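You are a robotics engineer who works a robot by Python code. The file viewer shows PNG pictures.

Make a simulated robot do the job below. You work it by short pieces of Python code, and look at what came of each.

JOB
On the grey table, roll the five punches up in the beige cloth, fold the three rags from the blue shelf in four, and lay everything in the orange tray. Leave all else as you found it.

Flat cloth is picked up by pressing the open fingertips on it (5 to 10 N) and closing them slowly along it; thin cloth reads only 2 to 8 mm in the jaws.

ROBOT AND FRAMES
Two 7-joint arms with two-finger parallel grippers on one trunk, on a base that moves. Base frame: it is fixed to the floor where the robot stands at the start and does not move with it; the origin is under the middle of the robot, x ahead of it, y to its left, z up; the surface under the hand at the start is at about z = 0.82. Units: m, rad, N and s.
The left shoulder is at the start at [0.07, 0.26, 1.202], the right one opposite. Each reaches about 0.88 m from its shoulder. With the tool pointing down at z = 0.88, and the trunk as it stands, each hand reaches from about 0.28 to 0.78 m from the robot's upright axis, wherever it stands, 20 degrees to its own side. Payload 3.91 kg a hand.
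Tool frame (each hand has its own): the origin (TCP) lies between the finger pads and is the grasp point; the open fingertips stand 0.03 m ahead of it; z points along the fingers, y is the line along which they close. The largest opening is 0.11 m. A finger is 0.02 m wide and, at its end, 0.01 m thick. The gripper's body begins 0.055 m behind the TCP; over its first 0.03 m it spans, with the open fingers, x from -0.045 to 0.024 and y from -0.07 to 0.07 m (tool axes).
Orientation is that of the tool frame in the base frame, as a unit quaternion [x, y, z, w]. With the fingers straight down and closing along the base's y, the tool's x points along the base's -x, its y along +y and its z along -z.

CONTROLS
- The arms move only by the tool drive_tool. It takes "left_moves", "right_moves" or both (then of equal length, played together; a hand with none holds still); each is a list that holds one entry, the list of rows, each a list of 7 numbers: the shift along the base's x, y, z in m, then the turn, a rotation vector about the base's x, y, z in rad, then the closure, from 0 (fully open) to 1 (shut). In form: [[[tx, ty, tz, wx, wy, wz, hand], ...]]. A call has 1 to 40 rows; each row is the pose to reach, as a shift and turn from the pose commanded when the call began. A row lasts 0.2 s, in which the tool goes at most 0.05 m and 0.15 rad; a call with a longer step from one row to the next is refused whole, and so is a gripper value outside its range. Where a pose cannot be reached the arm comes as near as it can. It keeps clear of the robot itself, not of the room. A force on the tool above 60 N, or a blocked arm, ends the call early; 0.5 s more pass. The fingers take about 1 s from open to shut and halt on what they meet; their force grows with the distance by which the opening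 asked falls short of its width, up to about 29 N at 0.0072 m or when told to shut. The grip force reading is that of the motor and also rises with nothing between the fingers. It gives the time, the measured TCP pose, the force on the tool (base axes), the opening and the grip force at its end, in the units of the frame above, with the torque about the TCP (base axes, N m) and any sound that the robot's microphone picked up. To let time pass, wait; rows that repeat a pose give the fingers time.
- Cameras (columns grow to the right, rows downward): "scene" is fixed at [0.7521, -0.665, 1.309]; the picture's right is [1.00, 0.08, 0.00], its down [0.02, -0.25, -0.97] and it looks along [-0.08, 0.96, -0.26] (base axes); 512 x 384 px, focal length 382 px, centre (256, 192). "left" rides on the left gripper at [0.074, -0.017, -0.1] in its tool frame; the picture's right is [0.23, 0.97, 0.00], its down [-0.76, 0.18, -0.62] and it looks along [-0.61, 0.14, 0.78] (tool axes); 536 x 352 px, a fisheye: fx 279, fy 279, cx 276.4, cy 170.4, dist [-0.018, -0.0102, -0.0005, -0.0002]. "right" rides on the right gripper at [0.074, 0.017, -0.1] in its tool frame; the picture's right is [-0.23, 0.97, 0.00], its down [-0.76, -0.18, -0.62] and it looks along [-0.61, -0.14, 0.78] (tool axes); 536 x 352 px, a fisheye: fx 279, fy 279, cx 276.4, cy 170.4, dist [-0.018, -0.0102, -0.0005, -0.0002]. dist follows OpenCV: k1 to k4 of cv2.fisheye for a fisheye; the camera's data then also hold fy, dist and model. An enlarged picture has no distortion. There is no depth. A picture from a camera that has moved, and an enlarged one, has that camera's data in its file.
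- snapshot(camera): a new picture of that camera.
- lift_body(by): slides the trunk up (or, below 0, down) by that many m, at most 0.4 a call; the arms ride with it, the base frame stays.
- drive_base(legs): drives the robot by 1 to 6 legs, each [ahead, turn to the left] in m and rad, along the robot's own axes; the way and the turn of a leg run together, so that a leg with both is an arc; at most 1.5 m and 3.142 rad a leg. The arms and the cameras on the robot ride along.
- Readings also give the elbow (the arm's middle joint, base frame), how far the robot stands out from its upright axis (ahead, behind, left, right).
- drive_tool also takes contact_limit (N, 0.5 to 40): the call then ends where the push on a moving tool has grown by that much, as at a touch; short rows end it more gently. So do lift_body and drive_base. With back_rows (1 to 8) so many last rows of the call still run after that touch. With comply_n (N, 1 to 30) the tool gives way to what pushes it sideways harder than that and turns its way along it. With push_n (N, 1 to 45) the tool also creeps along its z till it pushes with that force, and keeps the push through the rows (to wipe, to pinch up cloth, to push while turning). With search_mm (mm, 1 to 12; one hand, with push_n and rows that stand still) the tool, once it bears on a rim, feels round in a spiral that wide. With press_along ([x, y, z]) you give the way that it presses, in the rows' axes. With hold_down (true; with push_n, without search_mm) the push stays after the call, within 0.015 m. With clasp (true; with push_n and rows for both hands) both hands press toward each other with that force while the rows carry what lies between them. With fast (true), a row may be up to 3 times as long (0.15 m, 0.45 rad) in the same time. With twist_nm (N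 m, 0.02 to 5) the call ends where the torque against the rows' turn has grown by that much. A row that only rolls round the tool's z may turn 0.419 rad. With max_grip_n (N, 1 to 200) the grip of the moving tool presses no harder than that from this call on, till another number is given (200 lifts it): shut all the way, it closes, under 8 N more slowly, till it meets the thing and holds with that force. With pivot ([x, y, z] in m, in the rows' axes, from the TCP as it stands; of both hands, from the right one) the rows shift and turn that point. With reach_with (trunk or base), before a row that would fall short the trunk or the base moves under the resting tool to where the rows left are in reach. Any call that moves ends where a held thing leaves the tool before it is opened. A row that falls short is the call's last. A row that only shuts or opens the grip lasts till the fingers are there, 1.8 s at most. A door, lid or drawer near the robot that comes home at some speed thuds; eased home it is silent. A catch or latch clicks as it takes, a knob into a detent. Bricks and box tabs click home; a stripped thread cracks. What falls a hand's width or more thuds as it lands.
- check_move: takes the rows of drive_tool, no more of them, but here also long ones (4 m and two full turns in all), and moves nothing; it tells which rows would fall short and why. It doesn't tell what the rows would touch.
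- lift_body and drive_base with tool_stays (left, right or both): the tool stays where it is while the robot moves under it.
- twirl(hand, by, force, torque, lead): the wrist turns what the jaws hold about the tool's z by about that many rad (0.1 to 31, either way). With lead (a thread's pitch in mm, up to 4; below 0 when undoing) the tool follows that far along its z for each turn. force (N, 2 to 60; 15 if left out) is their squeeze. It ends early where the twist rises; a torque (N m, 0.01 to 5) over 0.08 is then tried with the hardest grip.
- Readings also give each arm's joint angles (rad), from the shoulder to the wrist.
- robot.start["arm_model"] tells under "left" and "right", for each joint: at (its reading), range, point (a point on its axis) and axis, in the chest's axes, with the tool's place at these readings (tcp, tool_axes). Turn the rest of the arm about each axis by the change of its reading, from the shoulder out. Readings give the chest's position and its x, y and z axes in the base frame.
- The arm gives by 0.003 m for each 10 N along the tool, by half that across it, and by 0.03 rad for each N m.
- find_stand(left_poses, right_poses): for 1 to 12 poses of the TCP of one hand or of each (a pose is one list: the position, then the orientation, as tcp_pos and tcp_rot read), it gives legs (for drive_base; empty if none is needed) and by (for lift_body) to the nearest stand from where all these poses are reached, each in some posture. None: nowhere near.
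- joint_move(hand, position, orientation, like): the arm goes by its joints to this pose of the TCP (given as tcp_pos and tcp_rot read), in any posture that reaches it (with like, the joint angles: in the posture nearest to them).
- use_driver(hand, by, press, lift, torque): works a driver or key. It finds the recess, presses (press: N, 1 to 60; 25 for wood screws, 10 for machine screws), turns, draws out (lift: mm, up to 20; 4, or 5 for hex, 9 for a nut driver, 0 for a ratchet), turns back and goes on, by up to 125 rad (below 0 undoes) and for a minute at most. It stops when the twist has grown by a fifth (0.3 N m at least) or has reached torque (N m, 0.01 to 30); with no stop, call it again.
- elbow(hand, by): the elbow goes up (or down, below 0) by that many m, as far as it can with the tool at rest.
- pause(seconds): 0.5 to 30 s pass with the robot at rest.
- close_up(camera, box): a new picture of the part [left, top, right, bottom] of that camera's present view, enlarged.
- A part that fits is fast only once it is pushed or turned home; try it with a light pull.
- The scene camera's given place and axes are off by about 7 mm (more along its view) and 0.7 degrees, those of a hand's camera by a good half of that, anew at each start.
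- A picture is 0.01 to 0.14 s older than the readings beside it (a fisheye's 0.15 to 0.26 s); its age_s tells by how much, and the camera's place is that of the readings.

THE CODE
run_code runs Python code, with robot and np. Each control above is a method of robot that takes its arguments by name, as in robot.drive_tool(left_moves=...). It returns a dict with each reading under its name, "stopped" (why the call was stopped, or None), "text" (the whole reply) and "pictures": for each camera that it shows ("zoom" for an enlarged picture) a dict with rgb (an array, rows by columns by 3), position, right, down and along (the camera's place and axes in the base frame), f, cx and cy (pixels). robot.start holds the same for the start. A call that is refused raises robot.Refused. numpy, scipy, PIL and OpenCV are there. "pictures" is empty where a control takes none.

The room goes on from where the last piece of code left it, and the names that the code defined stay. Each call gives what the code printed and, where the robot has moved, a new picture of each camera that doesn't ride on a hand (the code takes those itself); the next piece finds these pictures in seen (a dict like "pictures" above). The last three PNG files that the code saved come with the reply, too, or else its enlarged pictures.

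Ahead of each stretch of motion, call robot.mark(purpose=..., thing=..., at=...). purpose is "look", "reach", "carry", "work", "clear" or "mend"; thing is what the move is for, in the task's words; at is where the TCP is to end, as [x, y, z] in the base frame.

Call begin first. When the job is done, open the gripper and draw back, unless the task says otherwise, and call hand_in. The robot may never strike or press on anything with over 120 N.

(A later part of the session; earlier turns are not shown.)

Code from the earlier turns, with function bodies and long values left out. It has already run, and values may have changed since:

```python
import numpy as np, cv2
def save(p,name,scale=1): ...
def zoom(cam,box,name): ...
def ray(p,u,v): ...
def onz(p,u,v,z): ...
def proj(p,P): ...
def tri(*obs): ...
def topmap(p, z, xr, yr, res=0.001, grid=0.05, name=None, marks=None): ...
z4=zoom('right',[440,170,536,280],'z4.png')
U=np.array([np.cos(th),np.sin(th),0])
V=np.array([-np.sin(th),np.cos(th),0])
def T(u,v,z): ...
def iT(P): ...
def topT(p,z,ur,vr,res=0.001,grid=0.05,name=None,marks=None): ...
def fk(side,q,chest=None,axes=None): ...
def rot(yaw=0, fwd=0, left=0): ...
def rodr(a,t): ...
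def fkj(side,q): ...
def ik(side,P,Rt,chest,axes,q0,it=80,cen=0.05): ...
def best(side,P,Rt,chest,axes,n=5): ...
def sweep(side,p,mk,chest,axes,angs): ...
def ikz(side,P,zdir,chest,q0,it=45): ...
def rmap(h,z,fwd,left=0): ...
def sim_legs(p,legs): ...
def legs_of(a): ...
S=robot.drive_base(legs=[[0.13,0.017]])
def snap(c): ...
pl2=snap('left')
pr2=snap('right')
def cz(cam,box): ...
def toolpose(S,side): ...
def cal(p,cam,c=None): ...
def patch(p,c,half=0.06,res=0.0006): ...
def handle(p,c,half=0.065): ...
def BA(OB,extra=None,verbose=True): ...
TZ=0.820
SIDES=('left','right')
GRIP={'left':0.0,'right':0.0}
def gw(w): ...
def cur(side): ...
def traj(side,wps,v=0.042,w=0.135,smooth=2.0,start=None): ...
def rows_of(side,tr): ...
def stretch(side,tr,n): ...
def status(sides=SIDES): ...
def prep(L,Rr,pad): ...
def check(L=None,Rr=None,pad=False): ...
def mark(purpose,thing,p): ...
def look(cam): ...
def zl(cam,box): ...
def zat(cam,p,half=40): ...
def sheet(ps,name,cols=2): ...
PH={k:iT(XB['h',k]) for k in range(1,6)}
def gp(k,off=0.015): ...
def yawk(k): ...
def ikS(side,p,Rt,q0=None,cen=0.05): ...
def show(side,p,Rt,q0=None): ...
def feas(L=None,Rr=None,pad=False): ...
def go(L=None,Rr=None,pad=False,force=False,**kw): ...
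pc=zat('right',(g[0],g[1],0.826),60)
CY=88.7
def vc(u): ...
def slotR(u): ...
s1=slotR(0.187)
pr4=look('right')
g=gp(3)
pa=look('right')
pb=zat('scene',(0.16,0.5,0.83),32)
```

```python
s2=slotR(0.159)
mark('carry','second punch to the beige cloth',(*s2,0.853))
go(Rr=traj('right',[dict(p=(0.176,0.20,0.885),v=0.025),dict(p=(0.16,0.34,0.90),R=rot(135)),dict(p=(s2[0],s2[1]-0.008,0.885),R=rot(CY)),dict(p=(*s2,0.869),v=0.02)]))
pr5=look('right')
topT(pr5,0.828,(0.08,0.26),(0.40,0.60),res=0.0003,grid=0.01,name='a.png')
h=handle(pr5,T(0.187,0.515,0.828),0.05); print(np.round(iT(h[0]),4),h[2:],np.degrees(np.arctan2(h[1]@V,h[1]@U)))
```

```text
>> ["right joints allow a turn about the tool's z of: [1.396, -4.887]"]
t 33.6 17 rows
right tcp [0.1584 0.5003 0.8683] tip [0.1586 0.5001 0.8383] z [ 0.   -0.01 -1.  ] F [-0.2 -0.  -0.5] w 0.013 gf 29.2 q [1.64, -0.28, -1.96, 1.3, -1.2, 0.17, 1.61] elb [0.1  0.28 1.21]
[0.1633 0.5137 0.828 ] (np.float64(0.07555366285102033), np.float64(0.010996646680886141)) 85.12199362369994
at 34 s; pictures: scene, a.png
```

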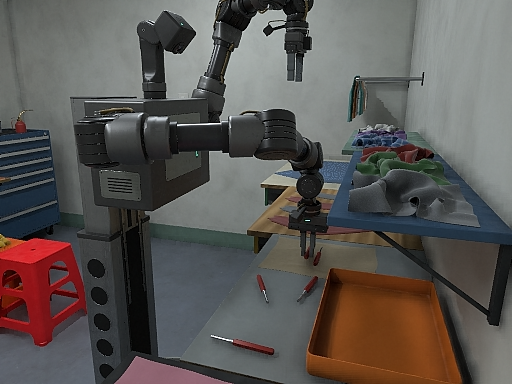

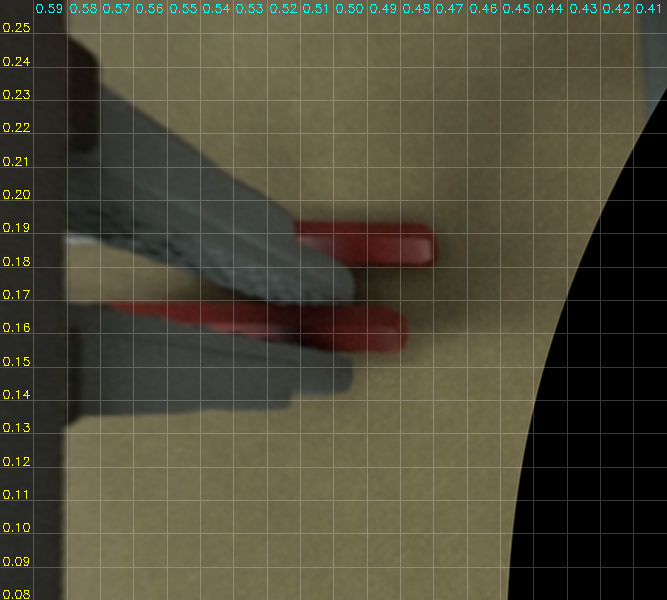

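```python
s2=(0.159,s2[1])
go(Rr=traj('right',[dict(p=(*s2,0.8535),v=0.01),dict(n=1),dict(g=gw(0.019),n=2)],smooth=1))
g=gp(5)
mark('reach','third punch',(g[0],g[1],0.852))
go(Rr=traj('right',[dict(p=(s2[0],s2[1],0.885),v=0.02),dict(p=(0.15,0.28,0.90),R=rot(135),g=gw(0.036)),dict(p=(g[0],g[1],0.88),R=rot(175.5)),dict(p=(g[0],g[1],0.852),v=0.012)]))
pa=look('right')
go(Rr=traj('right',[dict(g=1.0,n=3)],smooth=0))
assert 0.010<S['right_gripper_width']<0.016
s3=(0.131,slotR(0.131)[1])
mark('carry','third punch to the beige cloth',(*s3,0.853))
go(Rr=traj('right',[dict(p=(g[0],g[1]+0.01,0.885),v=0.025),dict(p=(0.135,0.28,0.90),R=rot(132)),dict(p=(s3[0],s3[1]-0.008,0.885),R=rot(CY)),dict(p=(*s3,0.869),v=0.02)]))
pr6=look('right')
im=topT(pr6,0.828,(0.08,0.24),(0.42,0.60),res=0.0004,grid=0.01)
sheet([pa,im],'a.png')
```

```text
>> ["right joints allow a turn about the tool's z of: [1.571, -4.887]"]
t 35.1 6 rows
right tcp [0.1585 0.5011 0.8537] tip [0.1587 0.501  0.8237] z [ 0.01 -0.01 -1.  ] F [0.2 0.1 0.2] w 0.0191 gf 0.0 q [1.61, -0.29, -1.98, 1.27, -1.18, 0.15, 1.61] elb [0.1  0.29 1.2 ]
  >> ["right joints allow a turn about the tool's z of: [3.491, -2.618]"]
t 39.1 18 rows
right tcp [0.1419 0.0634 0.852 ] tip [0.1418 0.0633 0.822 ] z [-0. -0. -1.] F [ 0.1 -0.1  0.4] w 0.0361 gf 0.0 q [1.71, 0.83, -2.13, 1.93, -1.12, -0.07, -0.44] elb [ 0.02 -0.11  1.22]
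  >> ["right joints allow a turn about the tool's z of: [3.491, -2.618]"]
t 40.5 3 rows
right tcp [0.1422 0.063  0.8517] tip [0.1421 0.0628 0.8217] z [-0. -0. -1.] F [-0.1 -0.   1. ] w 0.013 gf 28.5 q [1.71, 0.83, -2.13, 1.93, -1.12, -0.06, -0.44] elb [ 0.02 -0.11  1.22]
  >> ["right joints allow a turn about the tool's z of: [1.396, -4.887]"]
t 44.3 16 rows
right tcp [0.1308 0.5012 0.8688] tip [0.1308 0.5012 0.8388] z [ 0.  0. -1.] F [ 0.2 -0.1 -0.5] w 0.013 gf 28.7 q [1.64, -0.26, -1.93, 1.42, -1.2, 0.13, 1.72] elb [0.11 0.28 1.22]
at 44 s; pictures: scene, a.png
```

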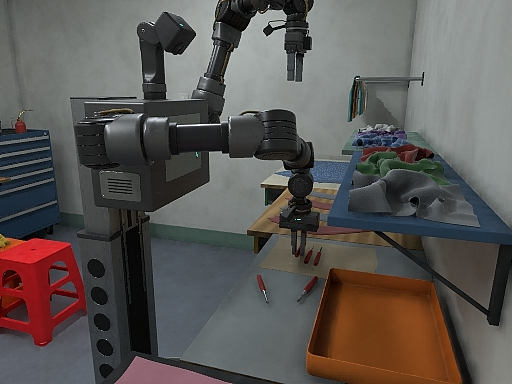

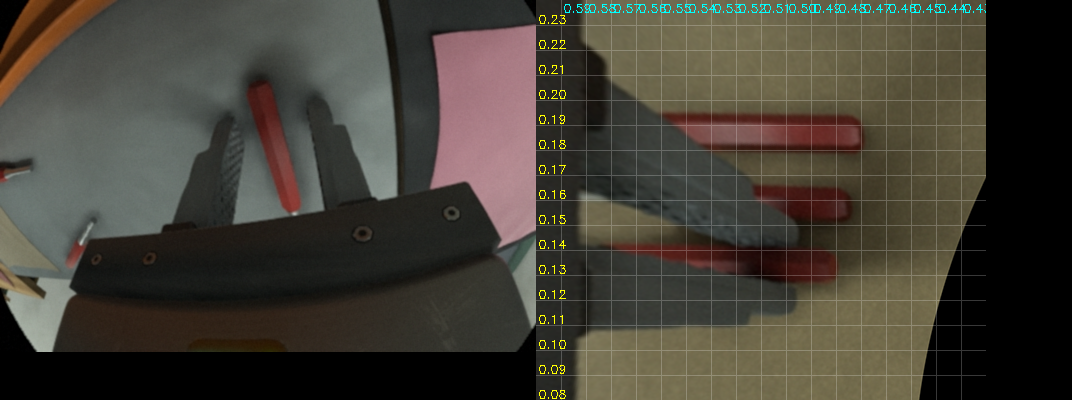

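```python
go(Rr=traj('right',[dict(p=(*s3,0.853),v=0.01),dict(n=1),dict(g=gw(0.019),n=2)],smooth=1))
g=gp(1,0.02)
mark('reach','fourth punch',(g[0],g[1],0.853))
trR=traj('right',[dict(p=(s3[0],s3[1],0.885),v=0.02),dict(p=(0.10,0.35,0.92),R=rot(90)),dict(p=(0.08,0.13,0.93),g=gw(0.04))])
trL=traj('left',[dict(p=(0.07,0.62,1.15),R=rot(-40),g=gw(0.06),v=0.03),dict(p=(0.065,0.48,0.96),R=rot(-60),g=gw(0.036)),dict(p=(g[0],g[1]+0.01,0.895),R=rot(-64.3)),dict(p=(g[0],g[1],0.875),v=0.02)])
print(len(trR),len(trL),feas(trL,trR,pad=True))
go(trL,trR,pad=True)
pl3=look('left')
im=topT(pl3,0.826,(0.0,0.24),(0.22,0.44),res=0.0005,grid=0.02,marks=[PH[1],PH[2]])
sheet([pl3,im],'a.png')
for k in (1,2):
    h=handle(pl3,T(*PH[k]))
    if h: print(k,np.round(iT(h[0]),4),np.round(PH[k],4),h[2:],np.degrees(np.arctan2(h[1]@V,h[1]@U)))
```

```text
>> ["right joints allow a turn about the tool's z of: [1.396, -4.887]"]
t 45.9 6 rows
right tcp [0.1311 0.5017 0.8536] tip [0.1311 0.5017 0.8236] z [ 0.  0. -1.] F [-0.1  0.2  0.4] w 0.0189 gf 0.1 q [1.61, -0.27, -1.95, 1.39, -1.19, 0.11, 1.7] elb [0.11 0.28 1.2 ]
13 20 (True, 'every row is in reach')
  >> ["left joints allow a turn about the tool's z of: [1.745, -0.524]", "right joints allow a turn about the tool's z of: [1.396, -4.363]"]
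t 50.4 20 rows
left tcp [0.0603 0.3319 0.875 ] tip [0.0602 0.3318 0.845 ] z [-0. -0. -1.] F [-0.1  0.5  0. ] w 0.0367 gf 0.1 q [1.77, -0.3, -2.03, 1.72, -1.03, 0.11, 2.46] elb [0.1  0.53 1.26]
right tcp [0.0796 0.1293 0.9299] tip [0.0794 0.1293 0.8999] z [-0.01 -0.   -1.  ] F [ 0.1 -0.2  0.5] w 0.0399 gf 0.1 q [1.88, 0.75, -2.06, 2.3, -1.22, -0.0, 1.49] elb [ 0.03 -0.08  1.28]
1 [0.067  0.3155 0.827 ] [0.0691 0.314  0.827 ] (np.float64(0.08451041392689565), np.float64(0.012534237592947868)) 115.41116496969201
2 [0.1885 0.3496 0.8268] [0.1935 0.3474 0.8268] (np.float64(0.0802140475367019), np.float64(0.019910182577988097)) 79.59205157521993
at 50 s; pictures: scene, a.png
```

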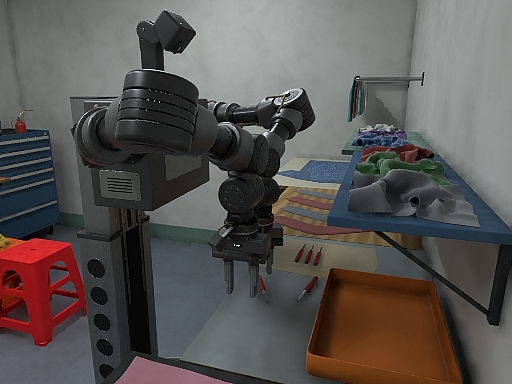

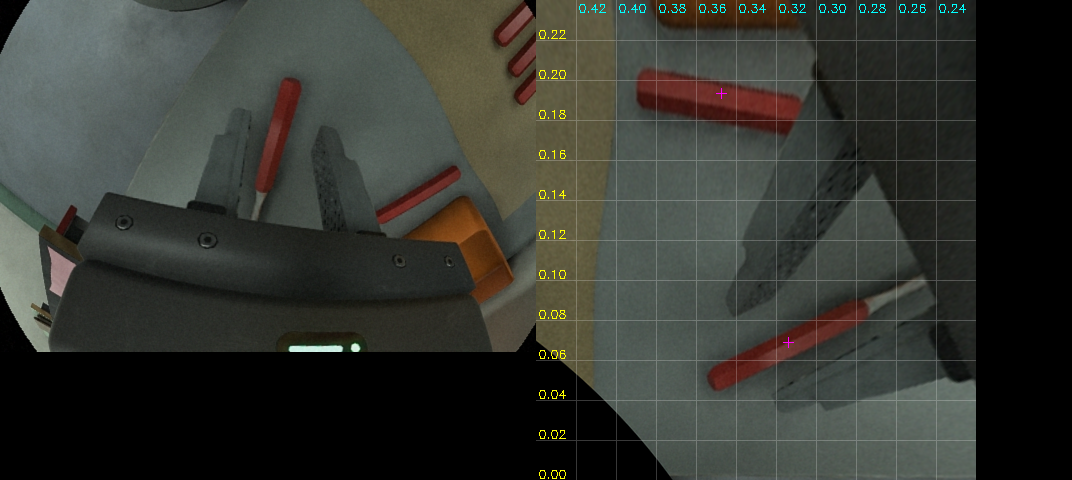

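```python
PH[1][:2]=(0.068,0.315); g=gp(1,0.02)
go(traj('left',[dict(p=(g[0],g[1],0.853),v=0.012)]))
go(traj('left',[dict(g=1.0,n=3)],smooth=0))
assert 0.010<S['left_gripper_width']<0.016
s4=(0.173+0.0018,vc(0.173)+0.0425)
mark('carry','fourth punch to the beige cloth',(*s4,0.861))
go(traj('left',[dict(p=(g[0]+0.005,g[1]+0.01,0.89),v=0.025),dict(p=(s4[0]-0.01,s4[1]-0.02,0.895),R=rot(CY-180)),dict(p=(*s4,0.876),v=0.02)]))
pl4=look('left')
im=topT(pl4,0.828,(0.08,0.24),(0.46,0.68),res=0.0004,grid=0.01)
sheet([pl4,im],'a.png')
```

```text
>> ["left joints allow a turn about the tool's z of: [5.411, -0.698]"]
t 51.6 4 rows
left tcp [0.059  0.3327 0.8533] tip [0.0589 0.3327 0.8233] z [-0. -0. -1.] F [-0.1  0.3 -0.3] w 0.0367 gf 0.0 q [1.68, -0.29, -2.02, 1.69, -1.08, 0.05, 2.42] elb [0.1  0.54 1.23]
  >> ["left joints allow a turn about the tool's z of: [5.411, -0.698]"]
t 52.7 3 rows
left tcp [0.0592 0.3327 0.8531] tip [0.0591 0.3327 0.8231] z [-0. -0. -1.] F [-0.   0.2  0.5] w 0.013 gf 28.8 q [1.68, -0.29, -2.02, 1.69, -1.08, 0.05, 2.42] elb [0.1  0.54 1.23]
  >> ["left joints allow a turn about the tool's z of: [4.538, -1.571]"]
t 55.3 11 rows
left tcp [0.1754 0.5803 0.8757] tip [0.1754 0.5804 0.8457] z [-0.  0. -1.] F [-0.2  0.4 -1.2] w 0.013 gf 29.5 q [1.82, 0.31, -2.23, 1.84, -0.95, 0.08, 1.46] elb [0.11 0.76 1.27]
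at 55 s; pictures: scene, a.png
```

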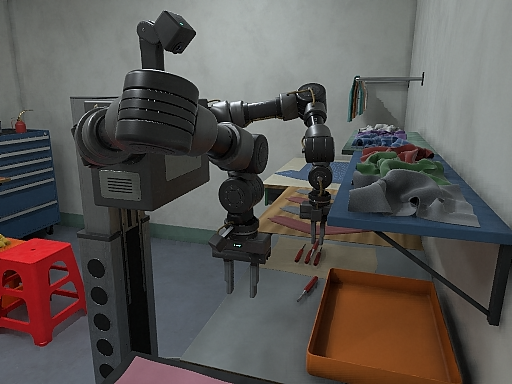

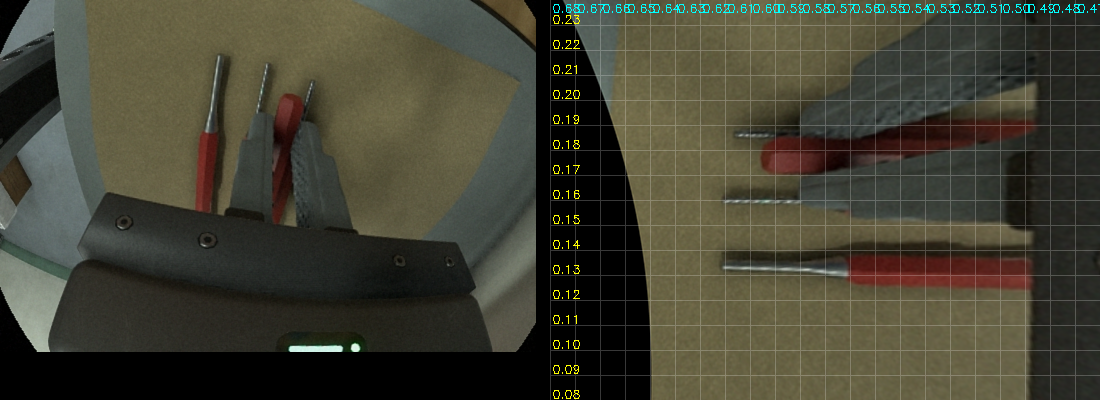

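```python
s4=(0.1735,s4[1])
go(traj('left',[dict(p=(*s4,0.860),v=0.01),dict(n=1),dict(g=gw(0.019),n=2)],smooth=1))
PH[2][:2]=(0.1925,0.3483); g=gp(2,0.02)
mark('reach','fifth punch',(g[0],g[1],0.853))
go(traj('left',[dict(p=(s4[0],s4[1]-0.005,0.89),v=0.02),dict(p=(g[0]-0.006,g[1]+0.015,0.892),R=rot(-100.6),g=gw(0.028)),dict(p=(g[0]-0.001,g[1],0.874),v=0.02)]))
pl5=look('left')
im=topT(pl5,0.826,(0.10,0.27),(0.28,0.60),res=0.0005,grid=0.02,marks=[PH[2]])
pb=zat('scene',(0.19,0.42,0.86),45)
sheet([pl5,im,pb],'a.png')
h=handle(pl5,T(*PH[2])); print(np.round(iT(h[0]),4),h[2:],np.degrees(np.arctan2(h[1]@V,h[1]@U)))
```

```text
>> ["left joints allow a turn about the tool's z of: [4.538, -1.571]"]
t 56.8 6 rows
left tcp [0.1734 0.5799 0.8602] tip [0.1734 0.58   0.8302] z [-0.  0. -1.] F [-0.3  0.3 -0.4] w 0.0191 gf 0.1 q [1.76, 0.32, -2.18, 1.82, -1.0, 0.04, 1.43] elb [0.11 0.77 1.25]
  >> ["left joints allow a turn about the tool's z of: [4.712, -1.745]"]
t 59.3 10 rows
left tcp [0.1953 0.3677 0.8743] tip [0.1953 0.3675 0.8443] z [ 0.   -0.01 -1.  ] F [-0.1  0.3  0.2] w 0.0271 gf 0.1 q [1.72, -0.2, -2.1, 1.33, -1.05, 0.27, 1.37] elb [0.11 0.57 1.24]
[0.1916 0.3492 0.8268] (np.float64(0.0905203652656385), np.float64(0.011452085526817988)) 78.89908695888155
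at 59 s; pictures: scene, a.png
```

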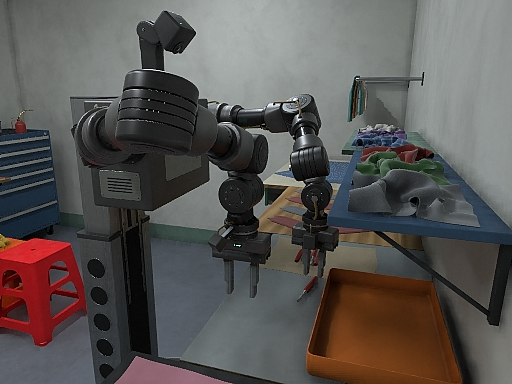

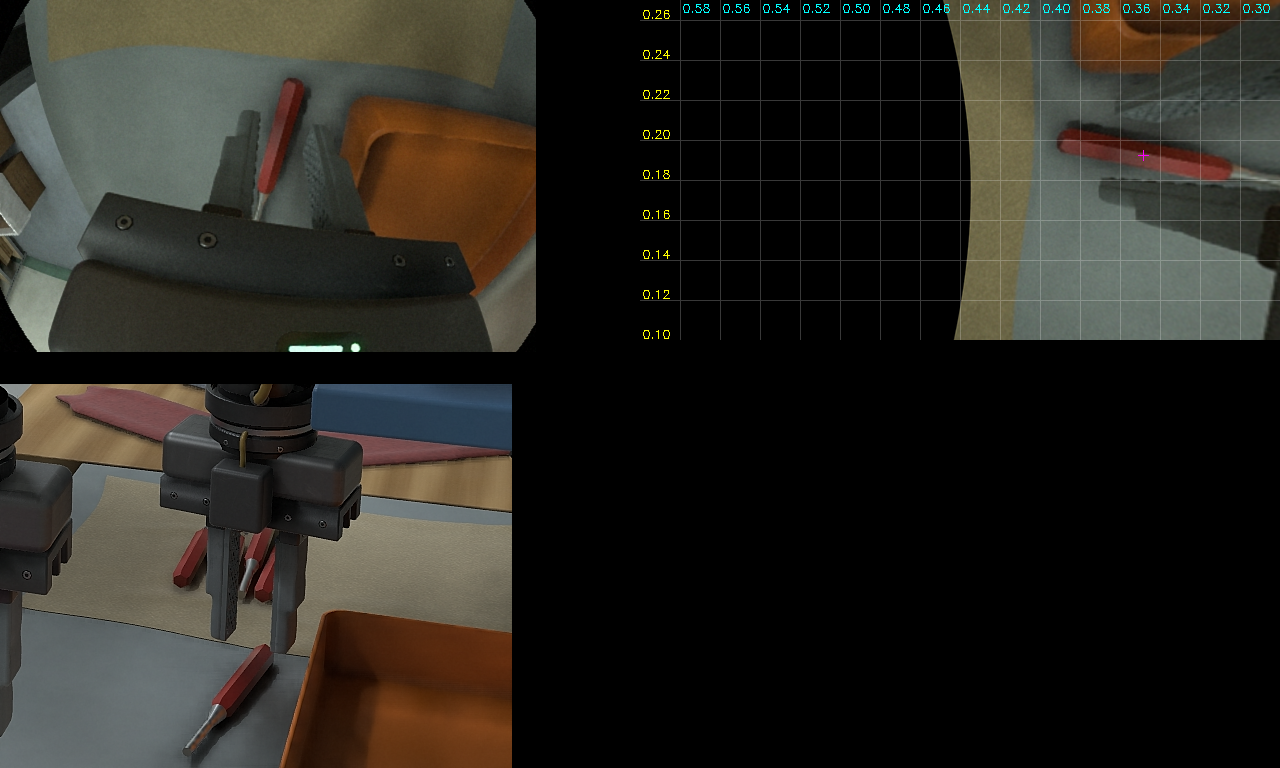

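```python
go(traj('left',[dict(p=(0.1953,0.368,0.853),v=0.012)]))
go(traj('left',[dict(g=1.0,n=3)],smooth=0))
assert 0.010<S['left_gripper_width']<0.016
s5=(0.146,vc(0.146)+0.0425)
mark('carry','fifth punch to the beige cloth',(*s5,0.861))
go(traj('left',[dict(p=(0.188,0.372,0.888),v=0.025),dict(p=(s5[0]+0.002,s5[1]-0.015,0.89),R=rot(CY-180)),dict(p=(*s5,0.876),v=0.02)]))
pl6=look('left')
im=topT(pl6,0.828,(0.0,0.24),(0.46,0.70),res=0.0005,grid=0.02)
sheet([pl6,im],'a.png')
```

```text
>> ["left joints allow a turn about the tool's z of: [4.712, -1.745]"]
t 60.4 4 rows
left tcp [0.1954 0.3683 0.8525] tip [0.1954 0.3681 0.8225] z [ 0.   -0.01 -1.  ] F [-0.1  0.1  0.1] w 0.0271 gf 0.0 q [1.68, -0.21, -2.12, 1.3, -1.04, 0.24, 1.36] elb [0.11 0.57 1.22]
  >> ["left joints allow a turn about the tool's z of: [4.712, -1.745]"]
t 61.9 3 rows
left tcp [0.1946 0.3681 0.8524] tip [0.1946 0.368  0.8224] z [ 0. -0. -1.] F [0.  0.4 0.4] w 0.013 gf 28.9 q [1.67, -0.21, -2.12, 1.3, -1.04, 0.24, 1.36] elb [0.11 0.57 1.22]
  >> ["left joints allow a turn about the tool's z of: [4.538, -1.571]"]
t 64.3 10 rows
left tcp [0.1465 0.5814 0.8768] tip [0.1465 0.5815 0.8468] z [-0.  0. -1.] F [ 0.1  0.2 -0.7] w 0.013 gf 29.1 q [1.79, 0.35, -2.15, 1.95, -1.03, 0.01, 1.52] elb [0.11 0.78 1.26]
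at 64 s; pictures: scene, a.png
```

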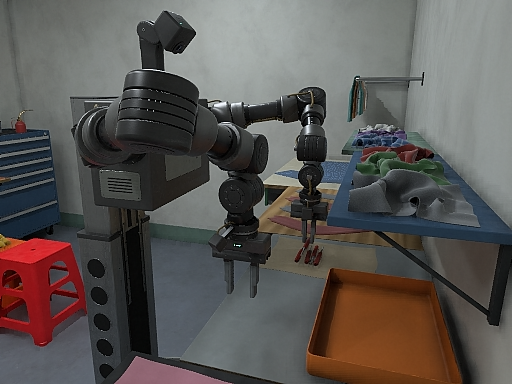

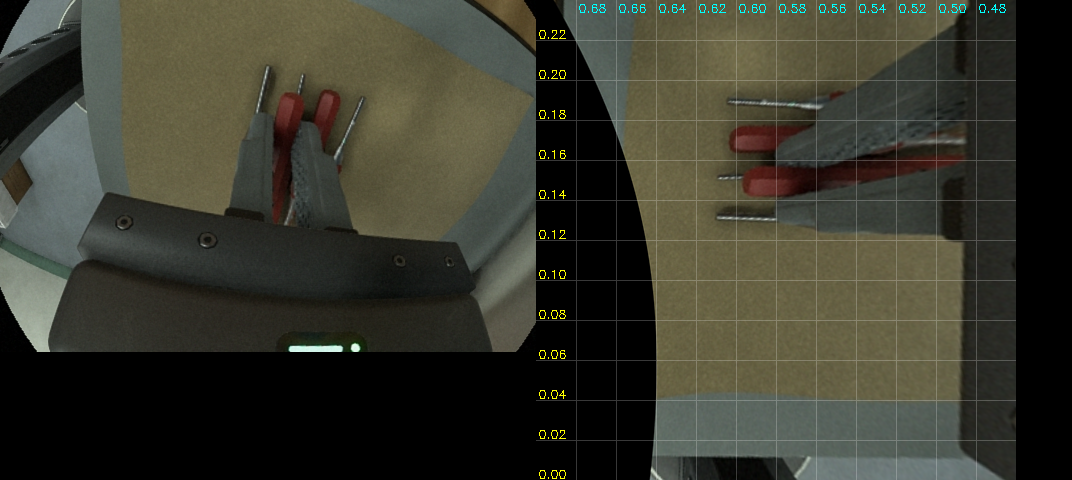

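```python
s5=(0.1425,s5[1])
go(traj('left',[dict(p=(*s5,0.8615),v=0.008),dict(n=1),dict(g=gw(0.019),n=2)],smooth=1))
mark('reach','near edge of the beige cloth',(0.062,0.61,0.85))
trL=traj('left',[dict(p=(s5[0]-0.002,s5[1]+0.003,0.89),v=0.02),dict(p=(0.075,0.612,0.895),g=gw(0.03),v=0.025),dict(p=(0.062,0.612,0.88),v=0.02)])
trR=traj('right',[dict(p=(0.062,0.44,0.905),R=rot(CY),g=gw(0.03)),dict(p=(0.058,0.47,0.88),v=0.02)])
go(trL,trR)
pl7=look('left'); pr7=look('right')
sheet([pl7,pr7,topT(pl7,0.822,(0.0,0.24),(0.44,0.70),res=0.0005,grid=0.02),topT(pr7,0.822,(0.0,0.24),(0.38,0.64),res=0.0005,grid=0.02)],'a.png')
save(zat('scene',(0.12,0.54,0.86),45),'b.png',2)
```

```text
>> ["left joints allow a turn about the tool's z of: [4.538, -1.571]"]
t 65.8 6 rows
left tcp [0.1425 0.5807 0.861 ] tip [0.1425 0.5807 0.831 ] z [ 0.  0. -1.] F [-0.1  0.3  0.2] w 0.0191 gf 0.0 q [1.75, 0.35, -2.16, 1.95, -1.02, -0.02, 1.52] elb [0.11 0.78 1.25]
  >> ["left joints allow a turn about the tool's z of: [4.712, -1.222]", "right joints allow a turn about the tool's z of: [1.047, -3.665]"]
t 68.7 12 rows
left tcp [0.0615 0.6121 0.88  ] tip [0.0616 0.6121 0.85  ] z [ 0.  0. -1.] F [0.2 0.4 0. ] w 0.0311 gf 0.1 q [1.8, 0.44, -2.17, 2.29, -1.05, -0.16, 1.73] elb [0.1  0.81 1.26]
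right tcp [0.0585 0.4701 0.8799] tip [0.0587 0.4702 0.8499] z [ 0.01  0.   -1.  ] F [-0.4 -0.1  0.5] w 0.0292 gf 0.1 q [1.7, -0.21, -1.93, 1.8, -1.17, 0.03, 2.02] elb [0.11 0.26 1.24]
at 69 s; pictures: scene, a.png, b.png
```

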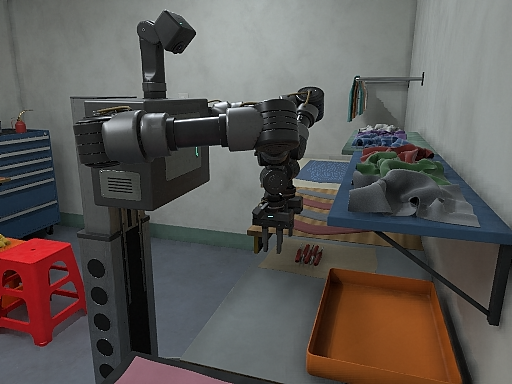

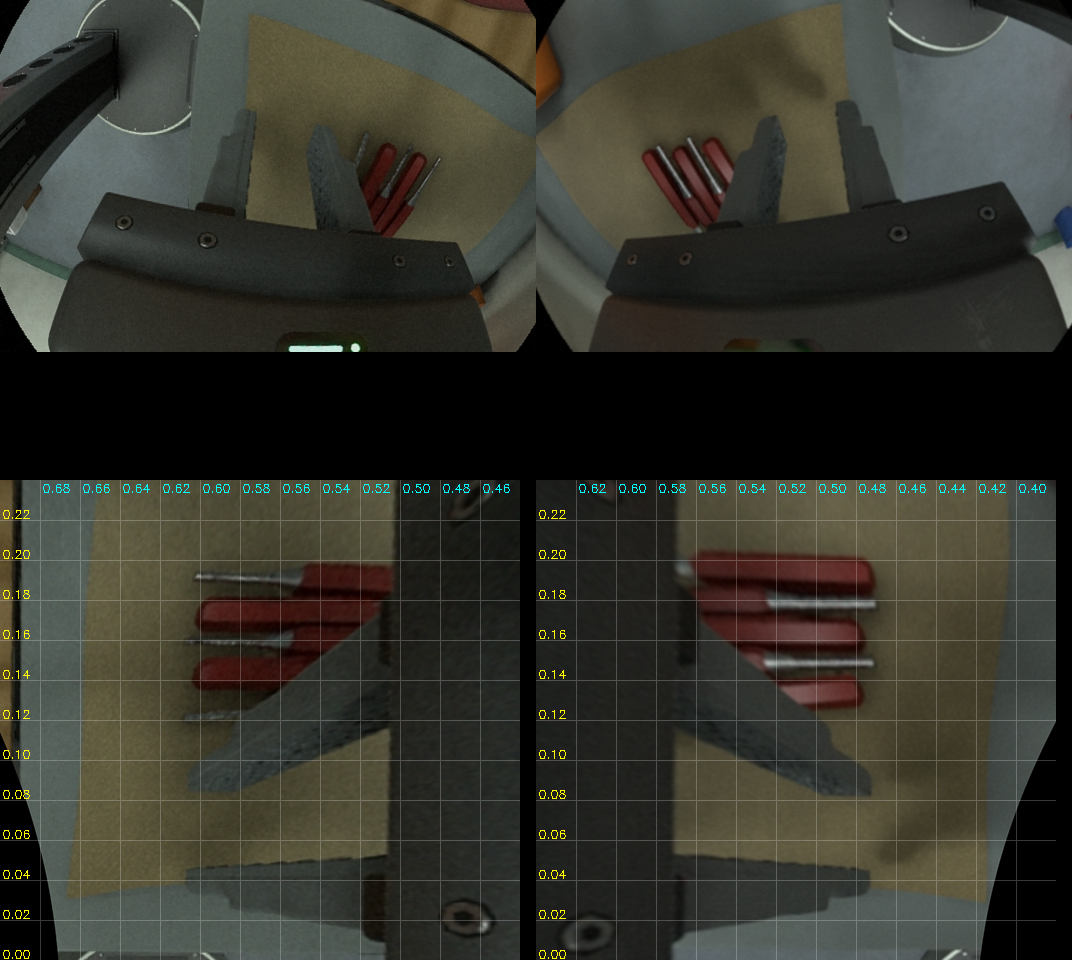

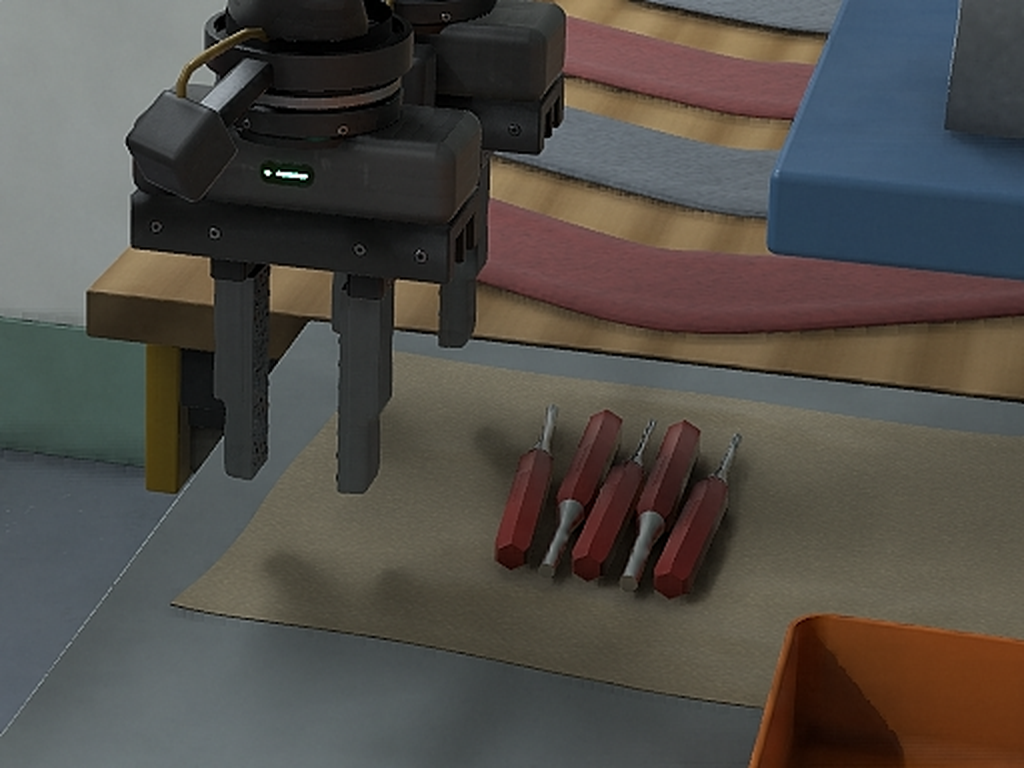

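```python
mark('reach','near edge of the beige cloth',(0.065,0.612,0.851))
go(traj('left',[dict(p=(0.065,0.612,0.853),g=gw(0.036),v=0.012)]),traj('right',[dict(p=(0.061,0.470,0.853),g=gw(0.036),v=0.012)]))
def pinch_rows(side,shift,n0=3,n=8,n1=1):
    P,Q=cur(side); g0=GRIP[side]; d=shift[0]*U+shift[1]*V
    return [(P,Q,g0)]*n0+[(P+d*k/n,Q,g0+(1-g0)*k/n) for k in range(1,n+1)]+[(P+d,Q,1.0)]*n1
mark('work','pinch the near edge of the beige cloth',(0.081,0.612,0.85))
go(pinch_rows('left',(0.016,0)),pinch_rows('right',(0.016,0)),push_n=7)
a=zat('left',(0.08,0.612,0.83),60); b=zat('right',(0.08,0.47,0.83),60); c=zat('scene',(0.11,0.54,0.84),34)
sheet([a,b,c],'a.png')
```

```text
>> ["left joints allow a turn about the tool's z of: [4.712, -1.222]", "right joints allow a turn about the tool's z of: [1.047, -3.316]"]
t 70.3 5 rows
left tcp [0.0656 0.6118 0.8533] tip [0.0656 0.6119 0.8233] z [-0.  0. -1.] F [-0.1  0.3  0.3] w 0.0361 gf 0.1 q [1.73, 0.43, -2.19, 2.24, -1.04, -0.2, 1.68] elb [0.1  0.81 1.24]
right tcp [0.0608 0.4697 0.853 ] tip [0.0609 0.4698 0.823 ] z [ 0.  0. -1.] F [0.  0.  0.6] w 0.0372 gf 0.0 q [1.64, -0.22, -1.97, 1.76, -1.15, -0.01, 1.98] elb [0.11 0.26 1.22]
  >> ["left joints allow a turn about the tool's z of: [4.538, -1.396]", "right joints allow a turn about the tool's z of: [1.047, -3.316]"]
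t 73.1 12 rows
left tcp [0.0802 0.6114 0.8509] tip [0.0802 0.6114 0.8209] z [ 0.  0. -1.] F [-1.2 -0.8  5.8] w 0.0065 gf 16.7 q [1.72, 0.44, -2.18, 2.18, -1.04, -0.18, 1.62] elb [0.1  0.81 1.24]
right tcp [0.0753 0.4707 0.8517] tip [0.0753 0.4709 0.8217] z [ 0.    0.01 -1.  ] F [-1.3  0.9  7.1] w 0.0021 gf 29.2 q [1.64, -0.21, -1.98, 1.7, -1.14, 0.01, 1.92] elb [0.11 0.26 1.21]
at 73 s; pictures: scene, a.png
```

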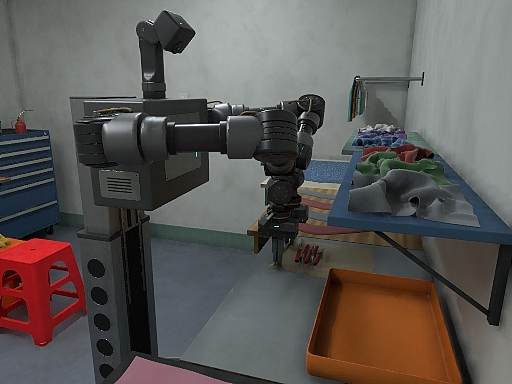

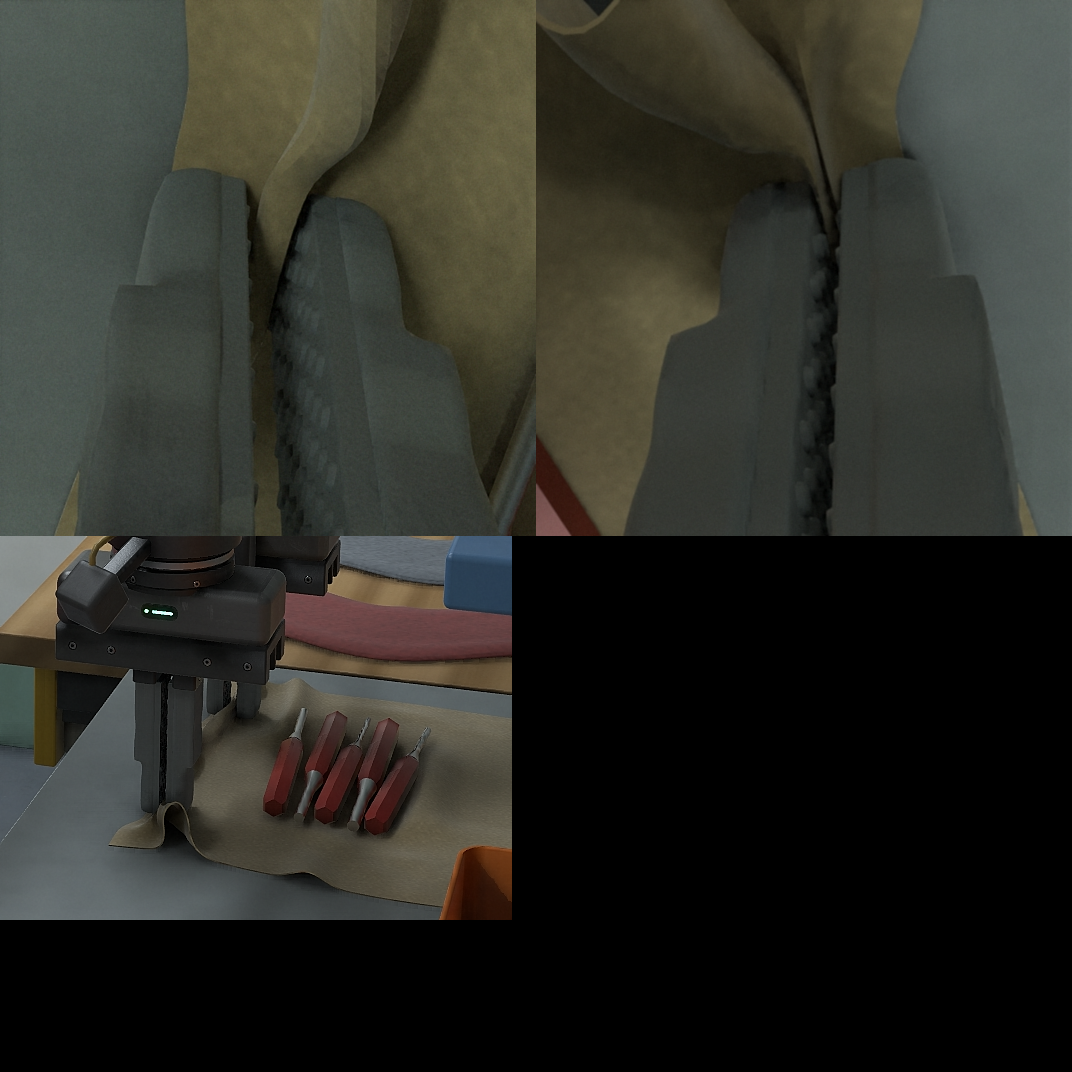

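```python
def both(fn,**kw):
    return traj('left',fn('left'),**kw),traj('right',fn('right'),**kw)
B0={'left':(0.0802,0.6114),'right':(0.0753,0.4707)}
YW={'left':CY-180,'right':CY}
def flap(s,pts):
    return [dict(tip=(B0[s][0]+du,B0[s][1]-0.023*du,TZ+h),R=rot(YW[s],f),v=v_) for du,h,f,v_ in pts]
for D in (0.08,0.07,0.06,0.05):
    pts=[(-0.008,0.006,0,0.01),(-D,0.008,0,0.014),(-D+0.012,0.035,0,0.014),(-D+0.045,0.05,0,0.014),(-D+0.085,0.042,0,0.014)]
    L,Rr=both(lambda s:flap(s,pts)); ok,txt=feas(L,Rr); print(D,ok,txt)
    if ok: break
mark('work','fold the near edge over the punches',(B0['left'][0]-D+0.085,0.612,TZ+0.072))
go(L,Rr)
a=look('left'); b=look('right'); c=zat('scene',(0.11,0.52,0.85),34)
sheet([a,b],'a.png'); save(c,'b.png',2)
```

```text
0.08 True every row is in reach
  off left [ 0.0011  0.0006 -0.0029] 0.006
  off right [ 0.0018 -0.001  -0.0025] 0.005
  >> ["left joints allow a turn about the tool's z of: [4.538, -1.222]", "right joints allow a turn about the tool's z of: [1.047, -3.665]"]
t 76.7 16 rows
left tcp [0.0863 0.6118 0.8891] tip [0.0861 0.6118 0.8591] z [-0.01 -0.   -1.  ] F [-0.2 -1.2 -0.3] w 0.0019 gf 29.0 q [1.81, 0.46, -2.14, 2.21, -1.07, -0.08, 1.65] elb [0.09 0.82 1.27]
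right tcp [0.0821 0.4696 0.8895] tip [0.0821 0.4696 0.8595] z [-0. -0. -1.] F [-0.3  1.4  0.4] w 0.0021 gf 28.6 q [1.7, -0.19, -1.91, 1.73, -1.19, 0.08, 1.94] elb [0.11 0.25 1.24]
at 77 s; pictures: scene, a.png, b.png
```

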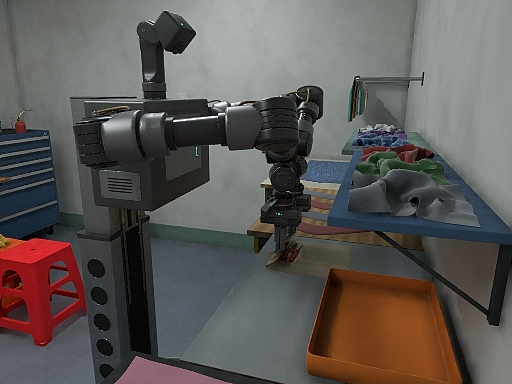

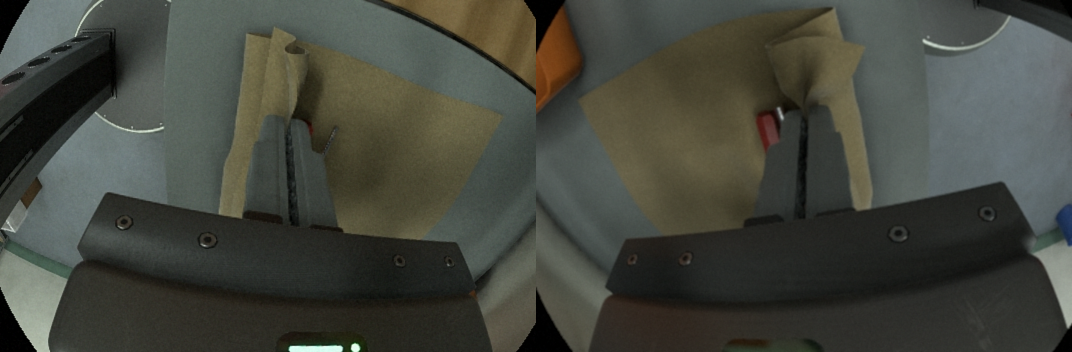

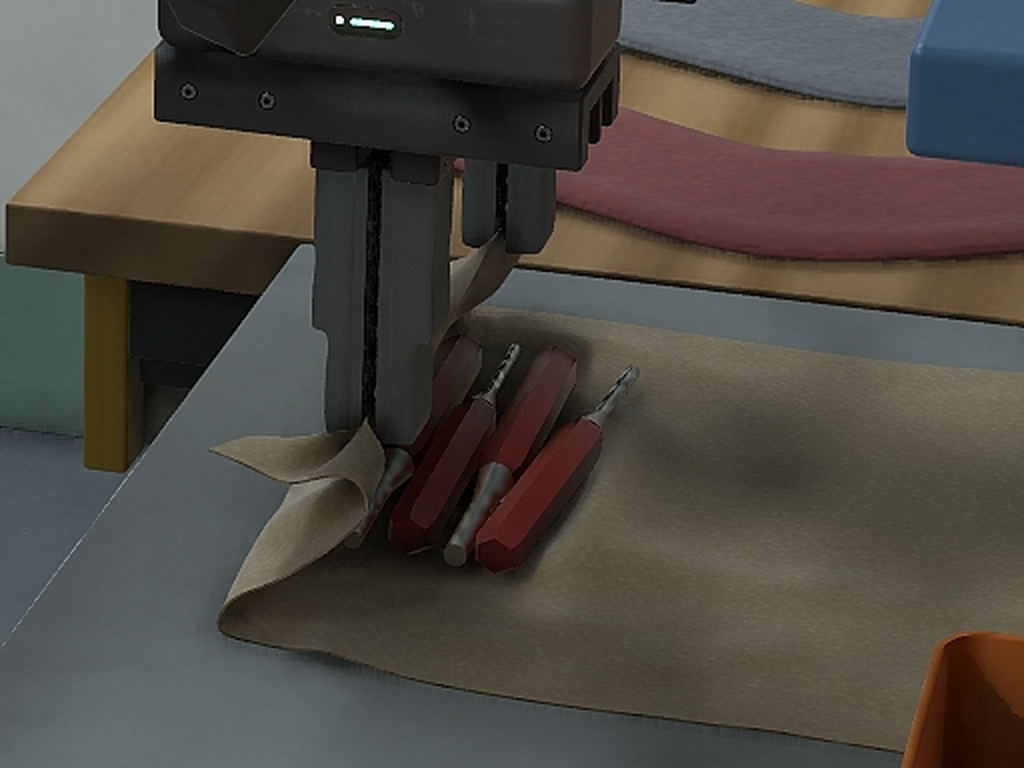

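```python
sheet([topT(a,0.824,(0.0,0.32),(0.50,0.70),res=0.0005,grid=0.02),topT(b,0.824,(0.0,0.32),(0.38,0.58),res=0.0005,grid=0.02)],'a.png')
print(iT(onz(c,500/2,555/2,0.828)),iT(onz(c,410/2,535/2,0.828)),iT(onz(c,225/2,625/2,0.823)))
```

```text
[0.11708473 0.46522461 0.828     ] [0.09216026 0.46972836 0.828     ] [0.05764272 0.41332405 0.823     ]
at 77 s; pictures: a.png
```

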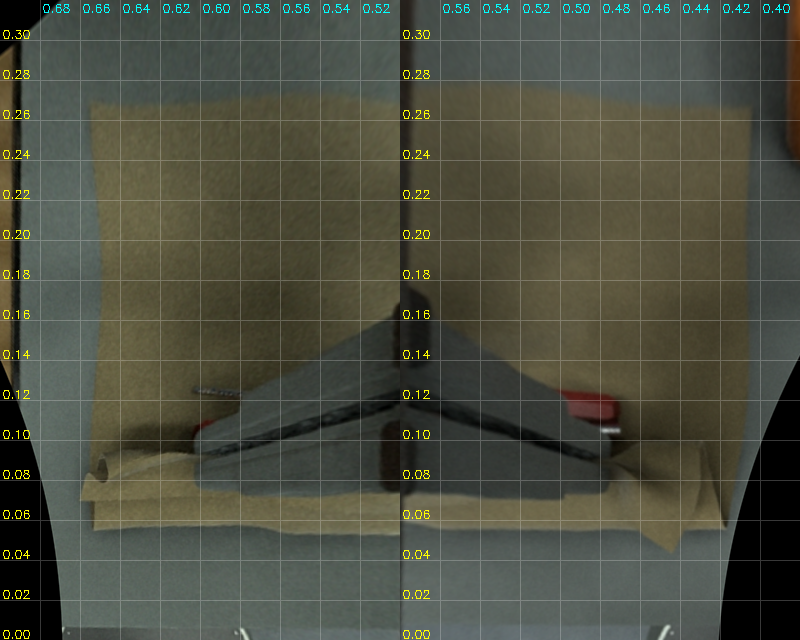

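```python
pts=[(0.035,0.030,-10,0.012),(0.058,0.022,-22,0.012)]
L,Rr=both(lambda s:flap(s,pts),w=0.09)
mark('work','fold the near edge over the punches',(0.148,0.61,TZ+0.05))
go(L,Rr)
a=look('left'); b=look('right'); c=zat('scene',(0.13,0.52,0.85),34)
sheet([a,b],'a.png'); save(c,'b.png',2)
```

```text
>> ["left joints allow a turn about the tool's z of: [4.363, -1.745]", "right joints allow a turn about the tool's z of: [1.745, -4.887]", 'the left forearm leant on something, up to 8 N']
t 79.4 8 rows
left tcp [0.1486 0.6097 0.8705] tip [0.1374 0.6098 0.8426] z [-0.37  0.   -0.93] F [-0.5 -0.2  0.1] w 0.0019 gf 28.7 q [1.74, 0.33, -2.2, 1.62, -1.11, 0.5, 1.22] elb [0.11 0.77 1.25]
right tcp [0.144  0.4696 0.8694] tip [0.1328 0.4695 0.8416] z [-0.37 -0.   -0.93] F [-0.2  0.7  0. ] w 0.0021 gf 29.0 q [1.63, -0.27, -2.07, 1.09, -1.21, 0.66, 1.39] elb [0.11 0.28 1.21]
at 79 s; pictures: scene, a.png, b.png
```

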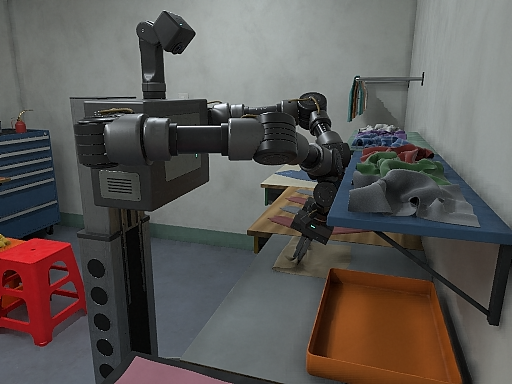

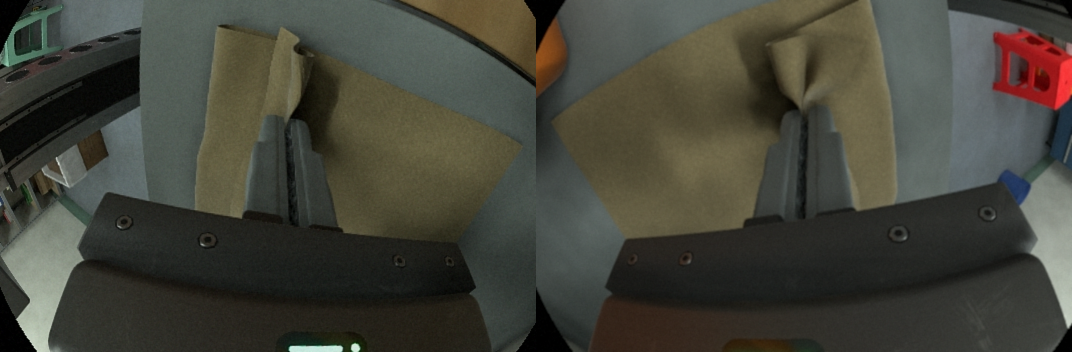

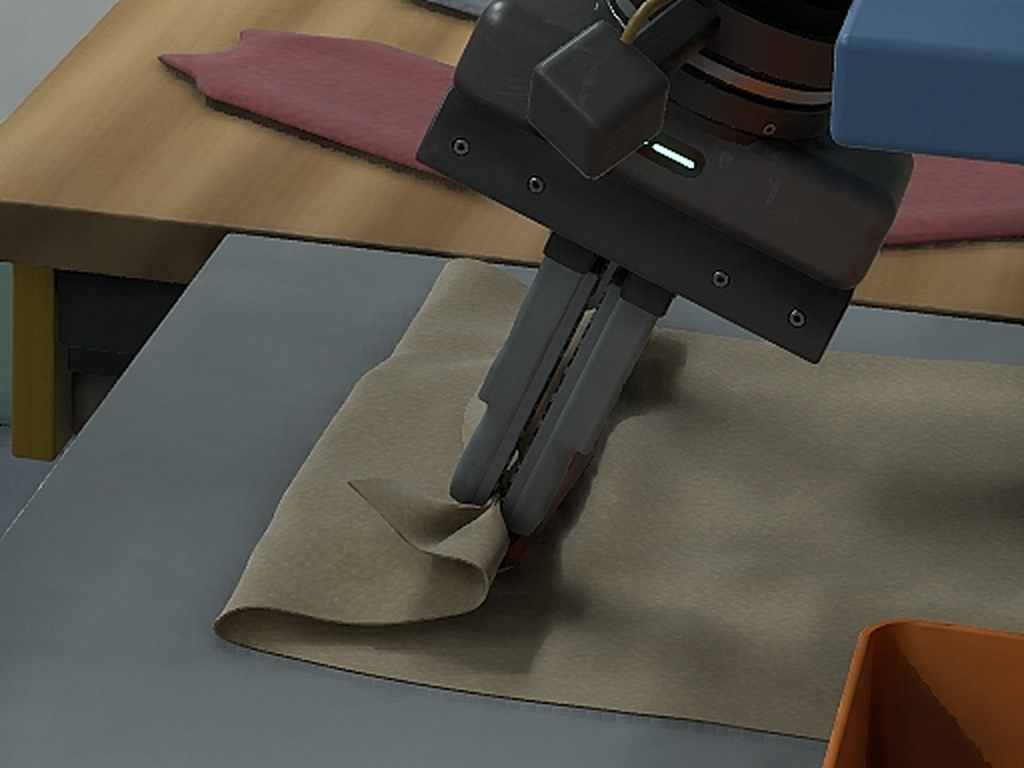

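```python
for s in SIDES:
    p,Rt,pts=fk(s,S[s+'_joint angles'],np.array(S['chest position']),S['chest axes']); print(s,[np.round(iT(x),3).tolist() for x in pts[3:]])
z=zl('scene',[280,80,400,200]); save(z,'a.png',2)
c2=cal(pl2,'left'); c3=cal(pr2,'right')
print('green shelf corner',iT(tri((c2,594/2,293/2),(c3,1017/2,162/2))[0]), iT(tri((cal(z4,'right'),503,177),(c3,1017/2,162/2))[0]))
print(S['text'])
```

```text
left [[0.111, 0.77, 1.245], [0.212, 0.598, 1.123], [0.219, 0.61, 1.047], [0.199, 0.61, 0.996]]
right [[0.104, 0.281, 1.206], [0.194, 0.479, 1.12], [0.215, 0.47, 1.046], [0.194, 0.47, 0.995]]
green shelf corner [0.22369326 0.7017981  1.11510509] [0.22397104 0.70143976 1.1151181 ]
t: 79.4
left_tcp_pos: [0.8231, 0.516, 0.8705]
left_tcp_rot: [0.77, 0.609, -0.12, -0.146]
left_ft_force: [-0.5, -0.1, 0.1]
left_moment: [-0.05, -0.04, 0.01]
left_gripper_width: 0.0019
left_grip_force: 28.7
left_joint angles: [1.742, 0.326, -2.201, 1.623, -1.112, 0.497, 1.223]
left_elbow: [0.821, 0.68, 1.245]
right_tcp_pos: [0.7897, 0.3798, 0.8694]
right_tcp_rot: [-0.61, 0.769, 0.145, -0.122]
right_ft_force: [-0.1, 0.7, 0.0]
right_moment: [-0.08, 0.01, -0.01]
right_gripper_width: 0.0021
right_grip_force: 29.0
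right_joint angles: [1.627, -0.274, -2.068, 1.086, -1.211, 0.656, 1.393]
right_elbow: [0.713, 0.203, 1.206]
left joints allow a turn about the tool's z of: [4.363, -1.745]
right joints allow a turn about the tool's z of: [1.745, -4.887]
the left forearm leant on something, up to 8 N
trunk travel left (down, up): [-0.712, 0.228]
robot x, y, heading: [0.3216, 0.4207, -0.209]
stands out: [0.6, 0.28, 0.44, 0.33]
chest position: [0.3213, 0.4204, 1.2005]
chest axes: [[0.9786, -0.206, 0.0009], [0.206, 0.9786, -0.0002], [-0.0009, 0.0004, 1.0]]
at 79 s; pictures: a.png
```

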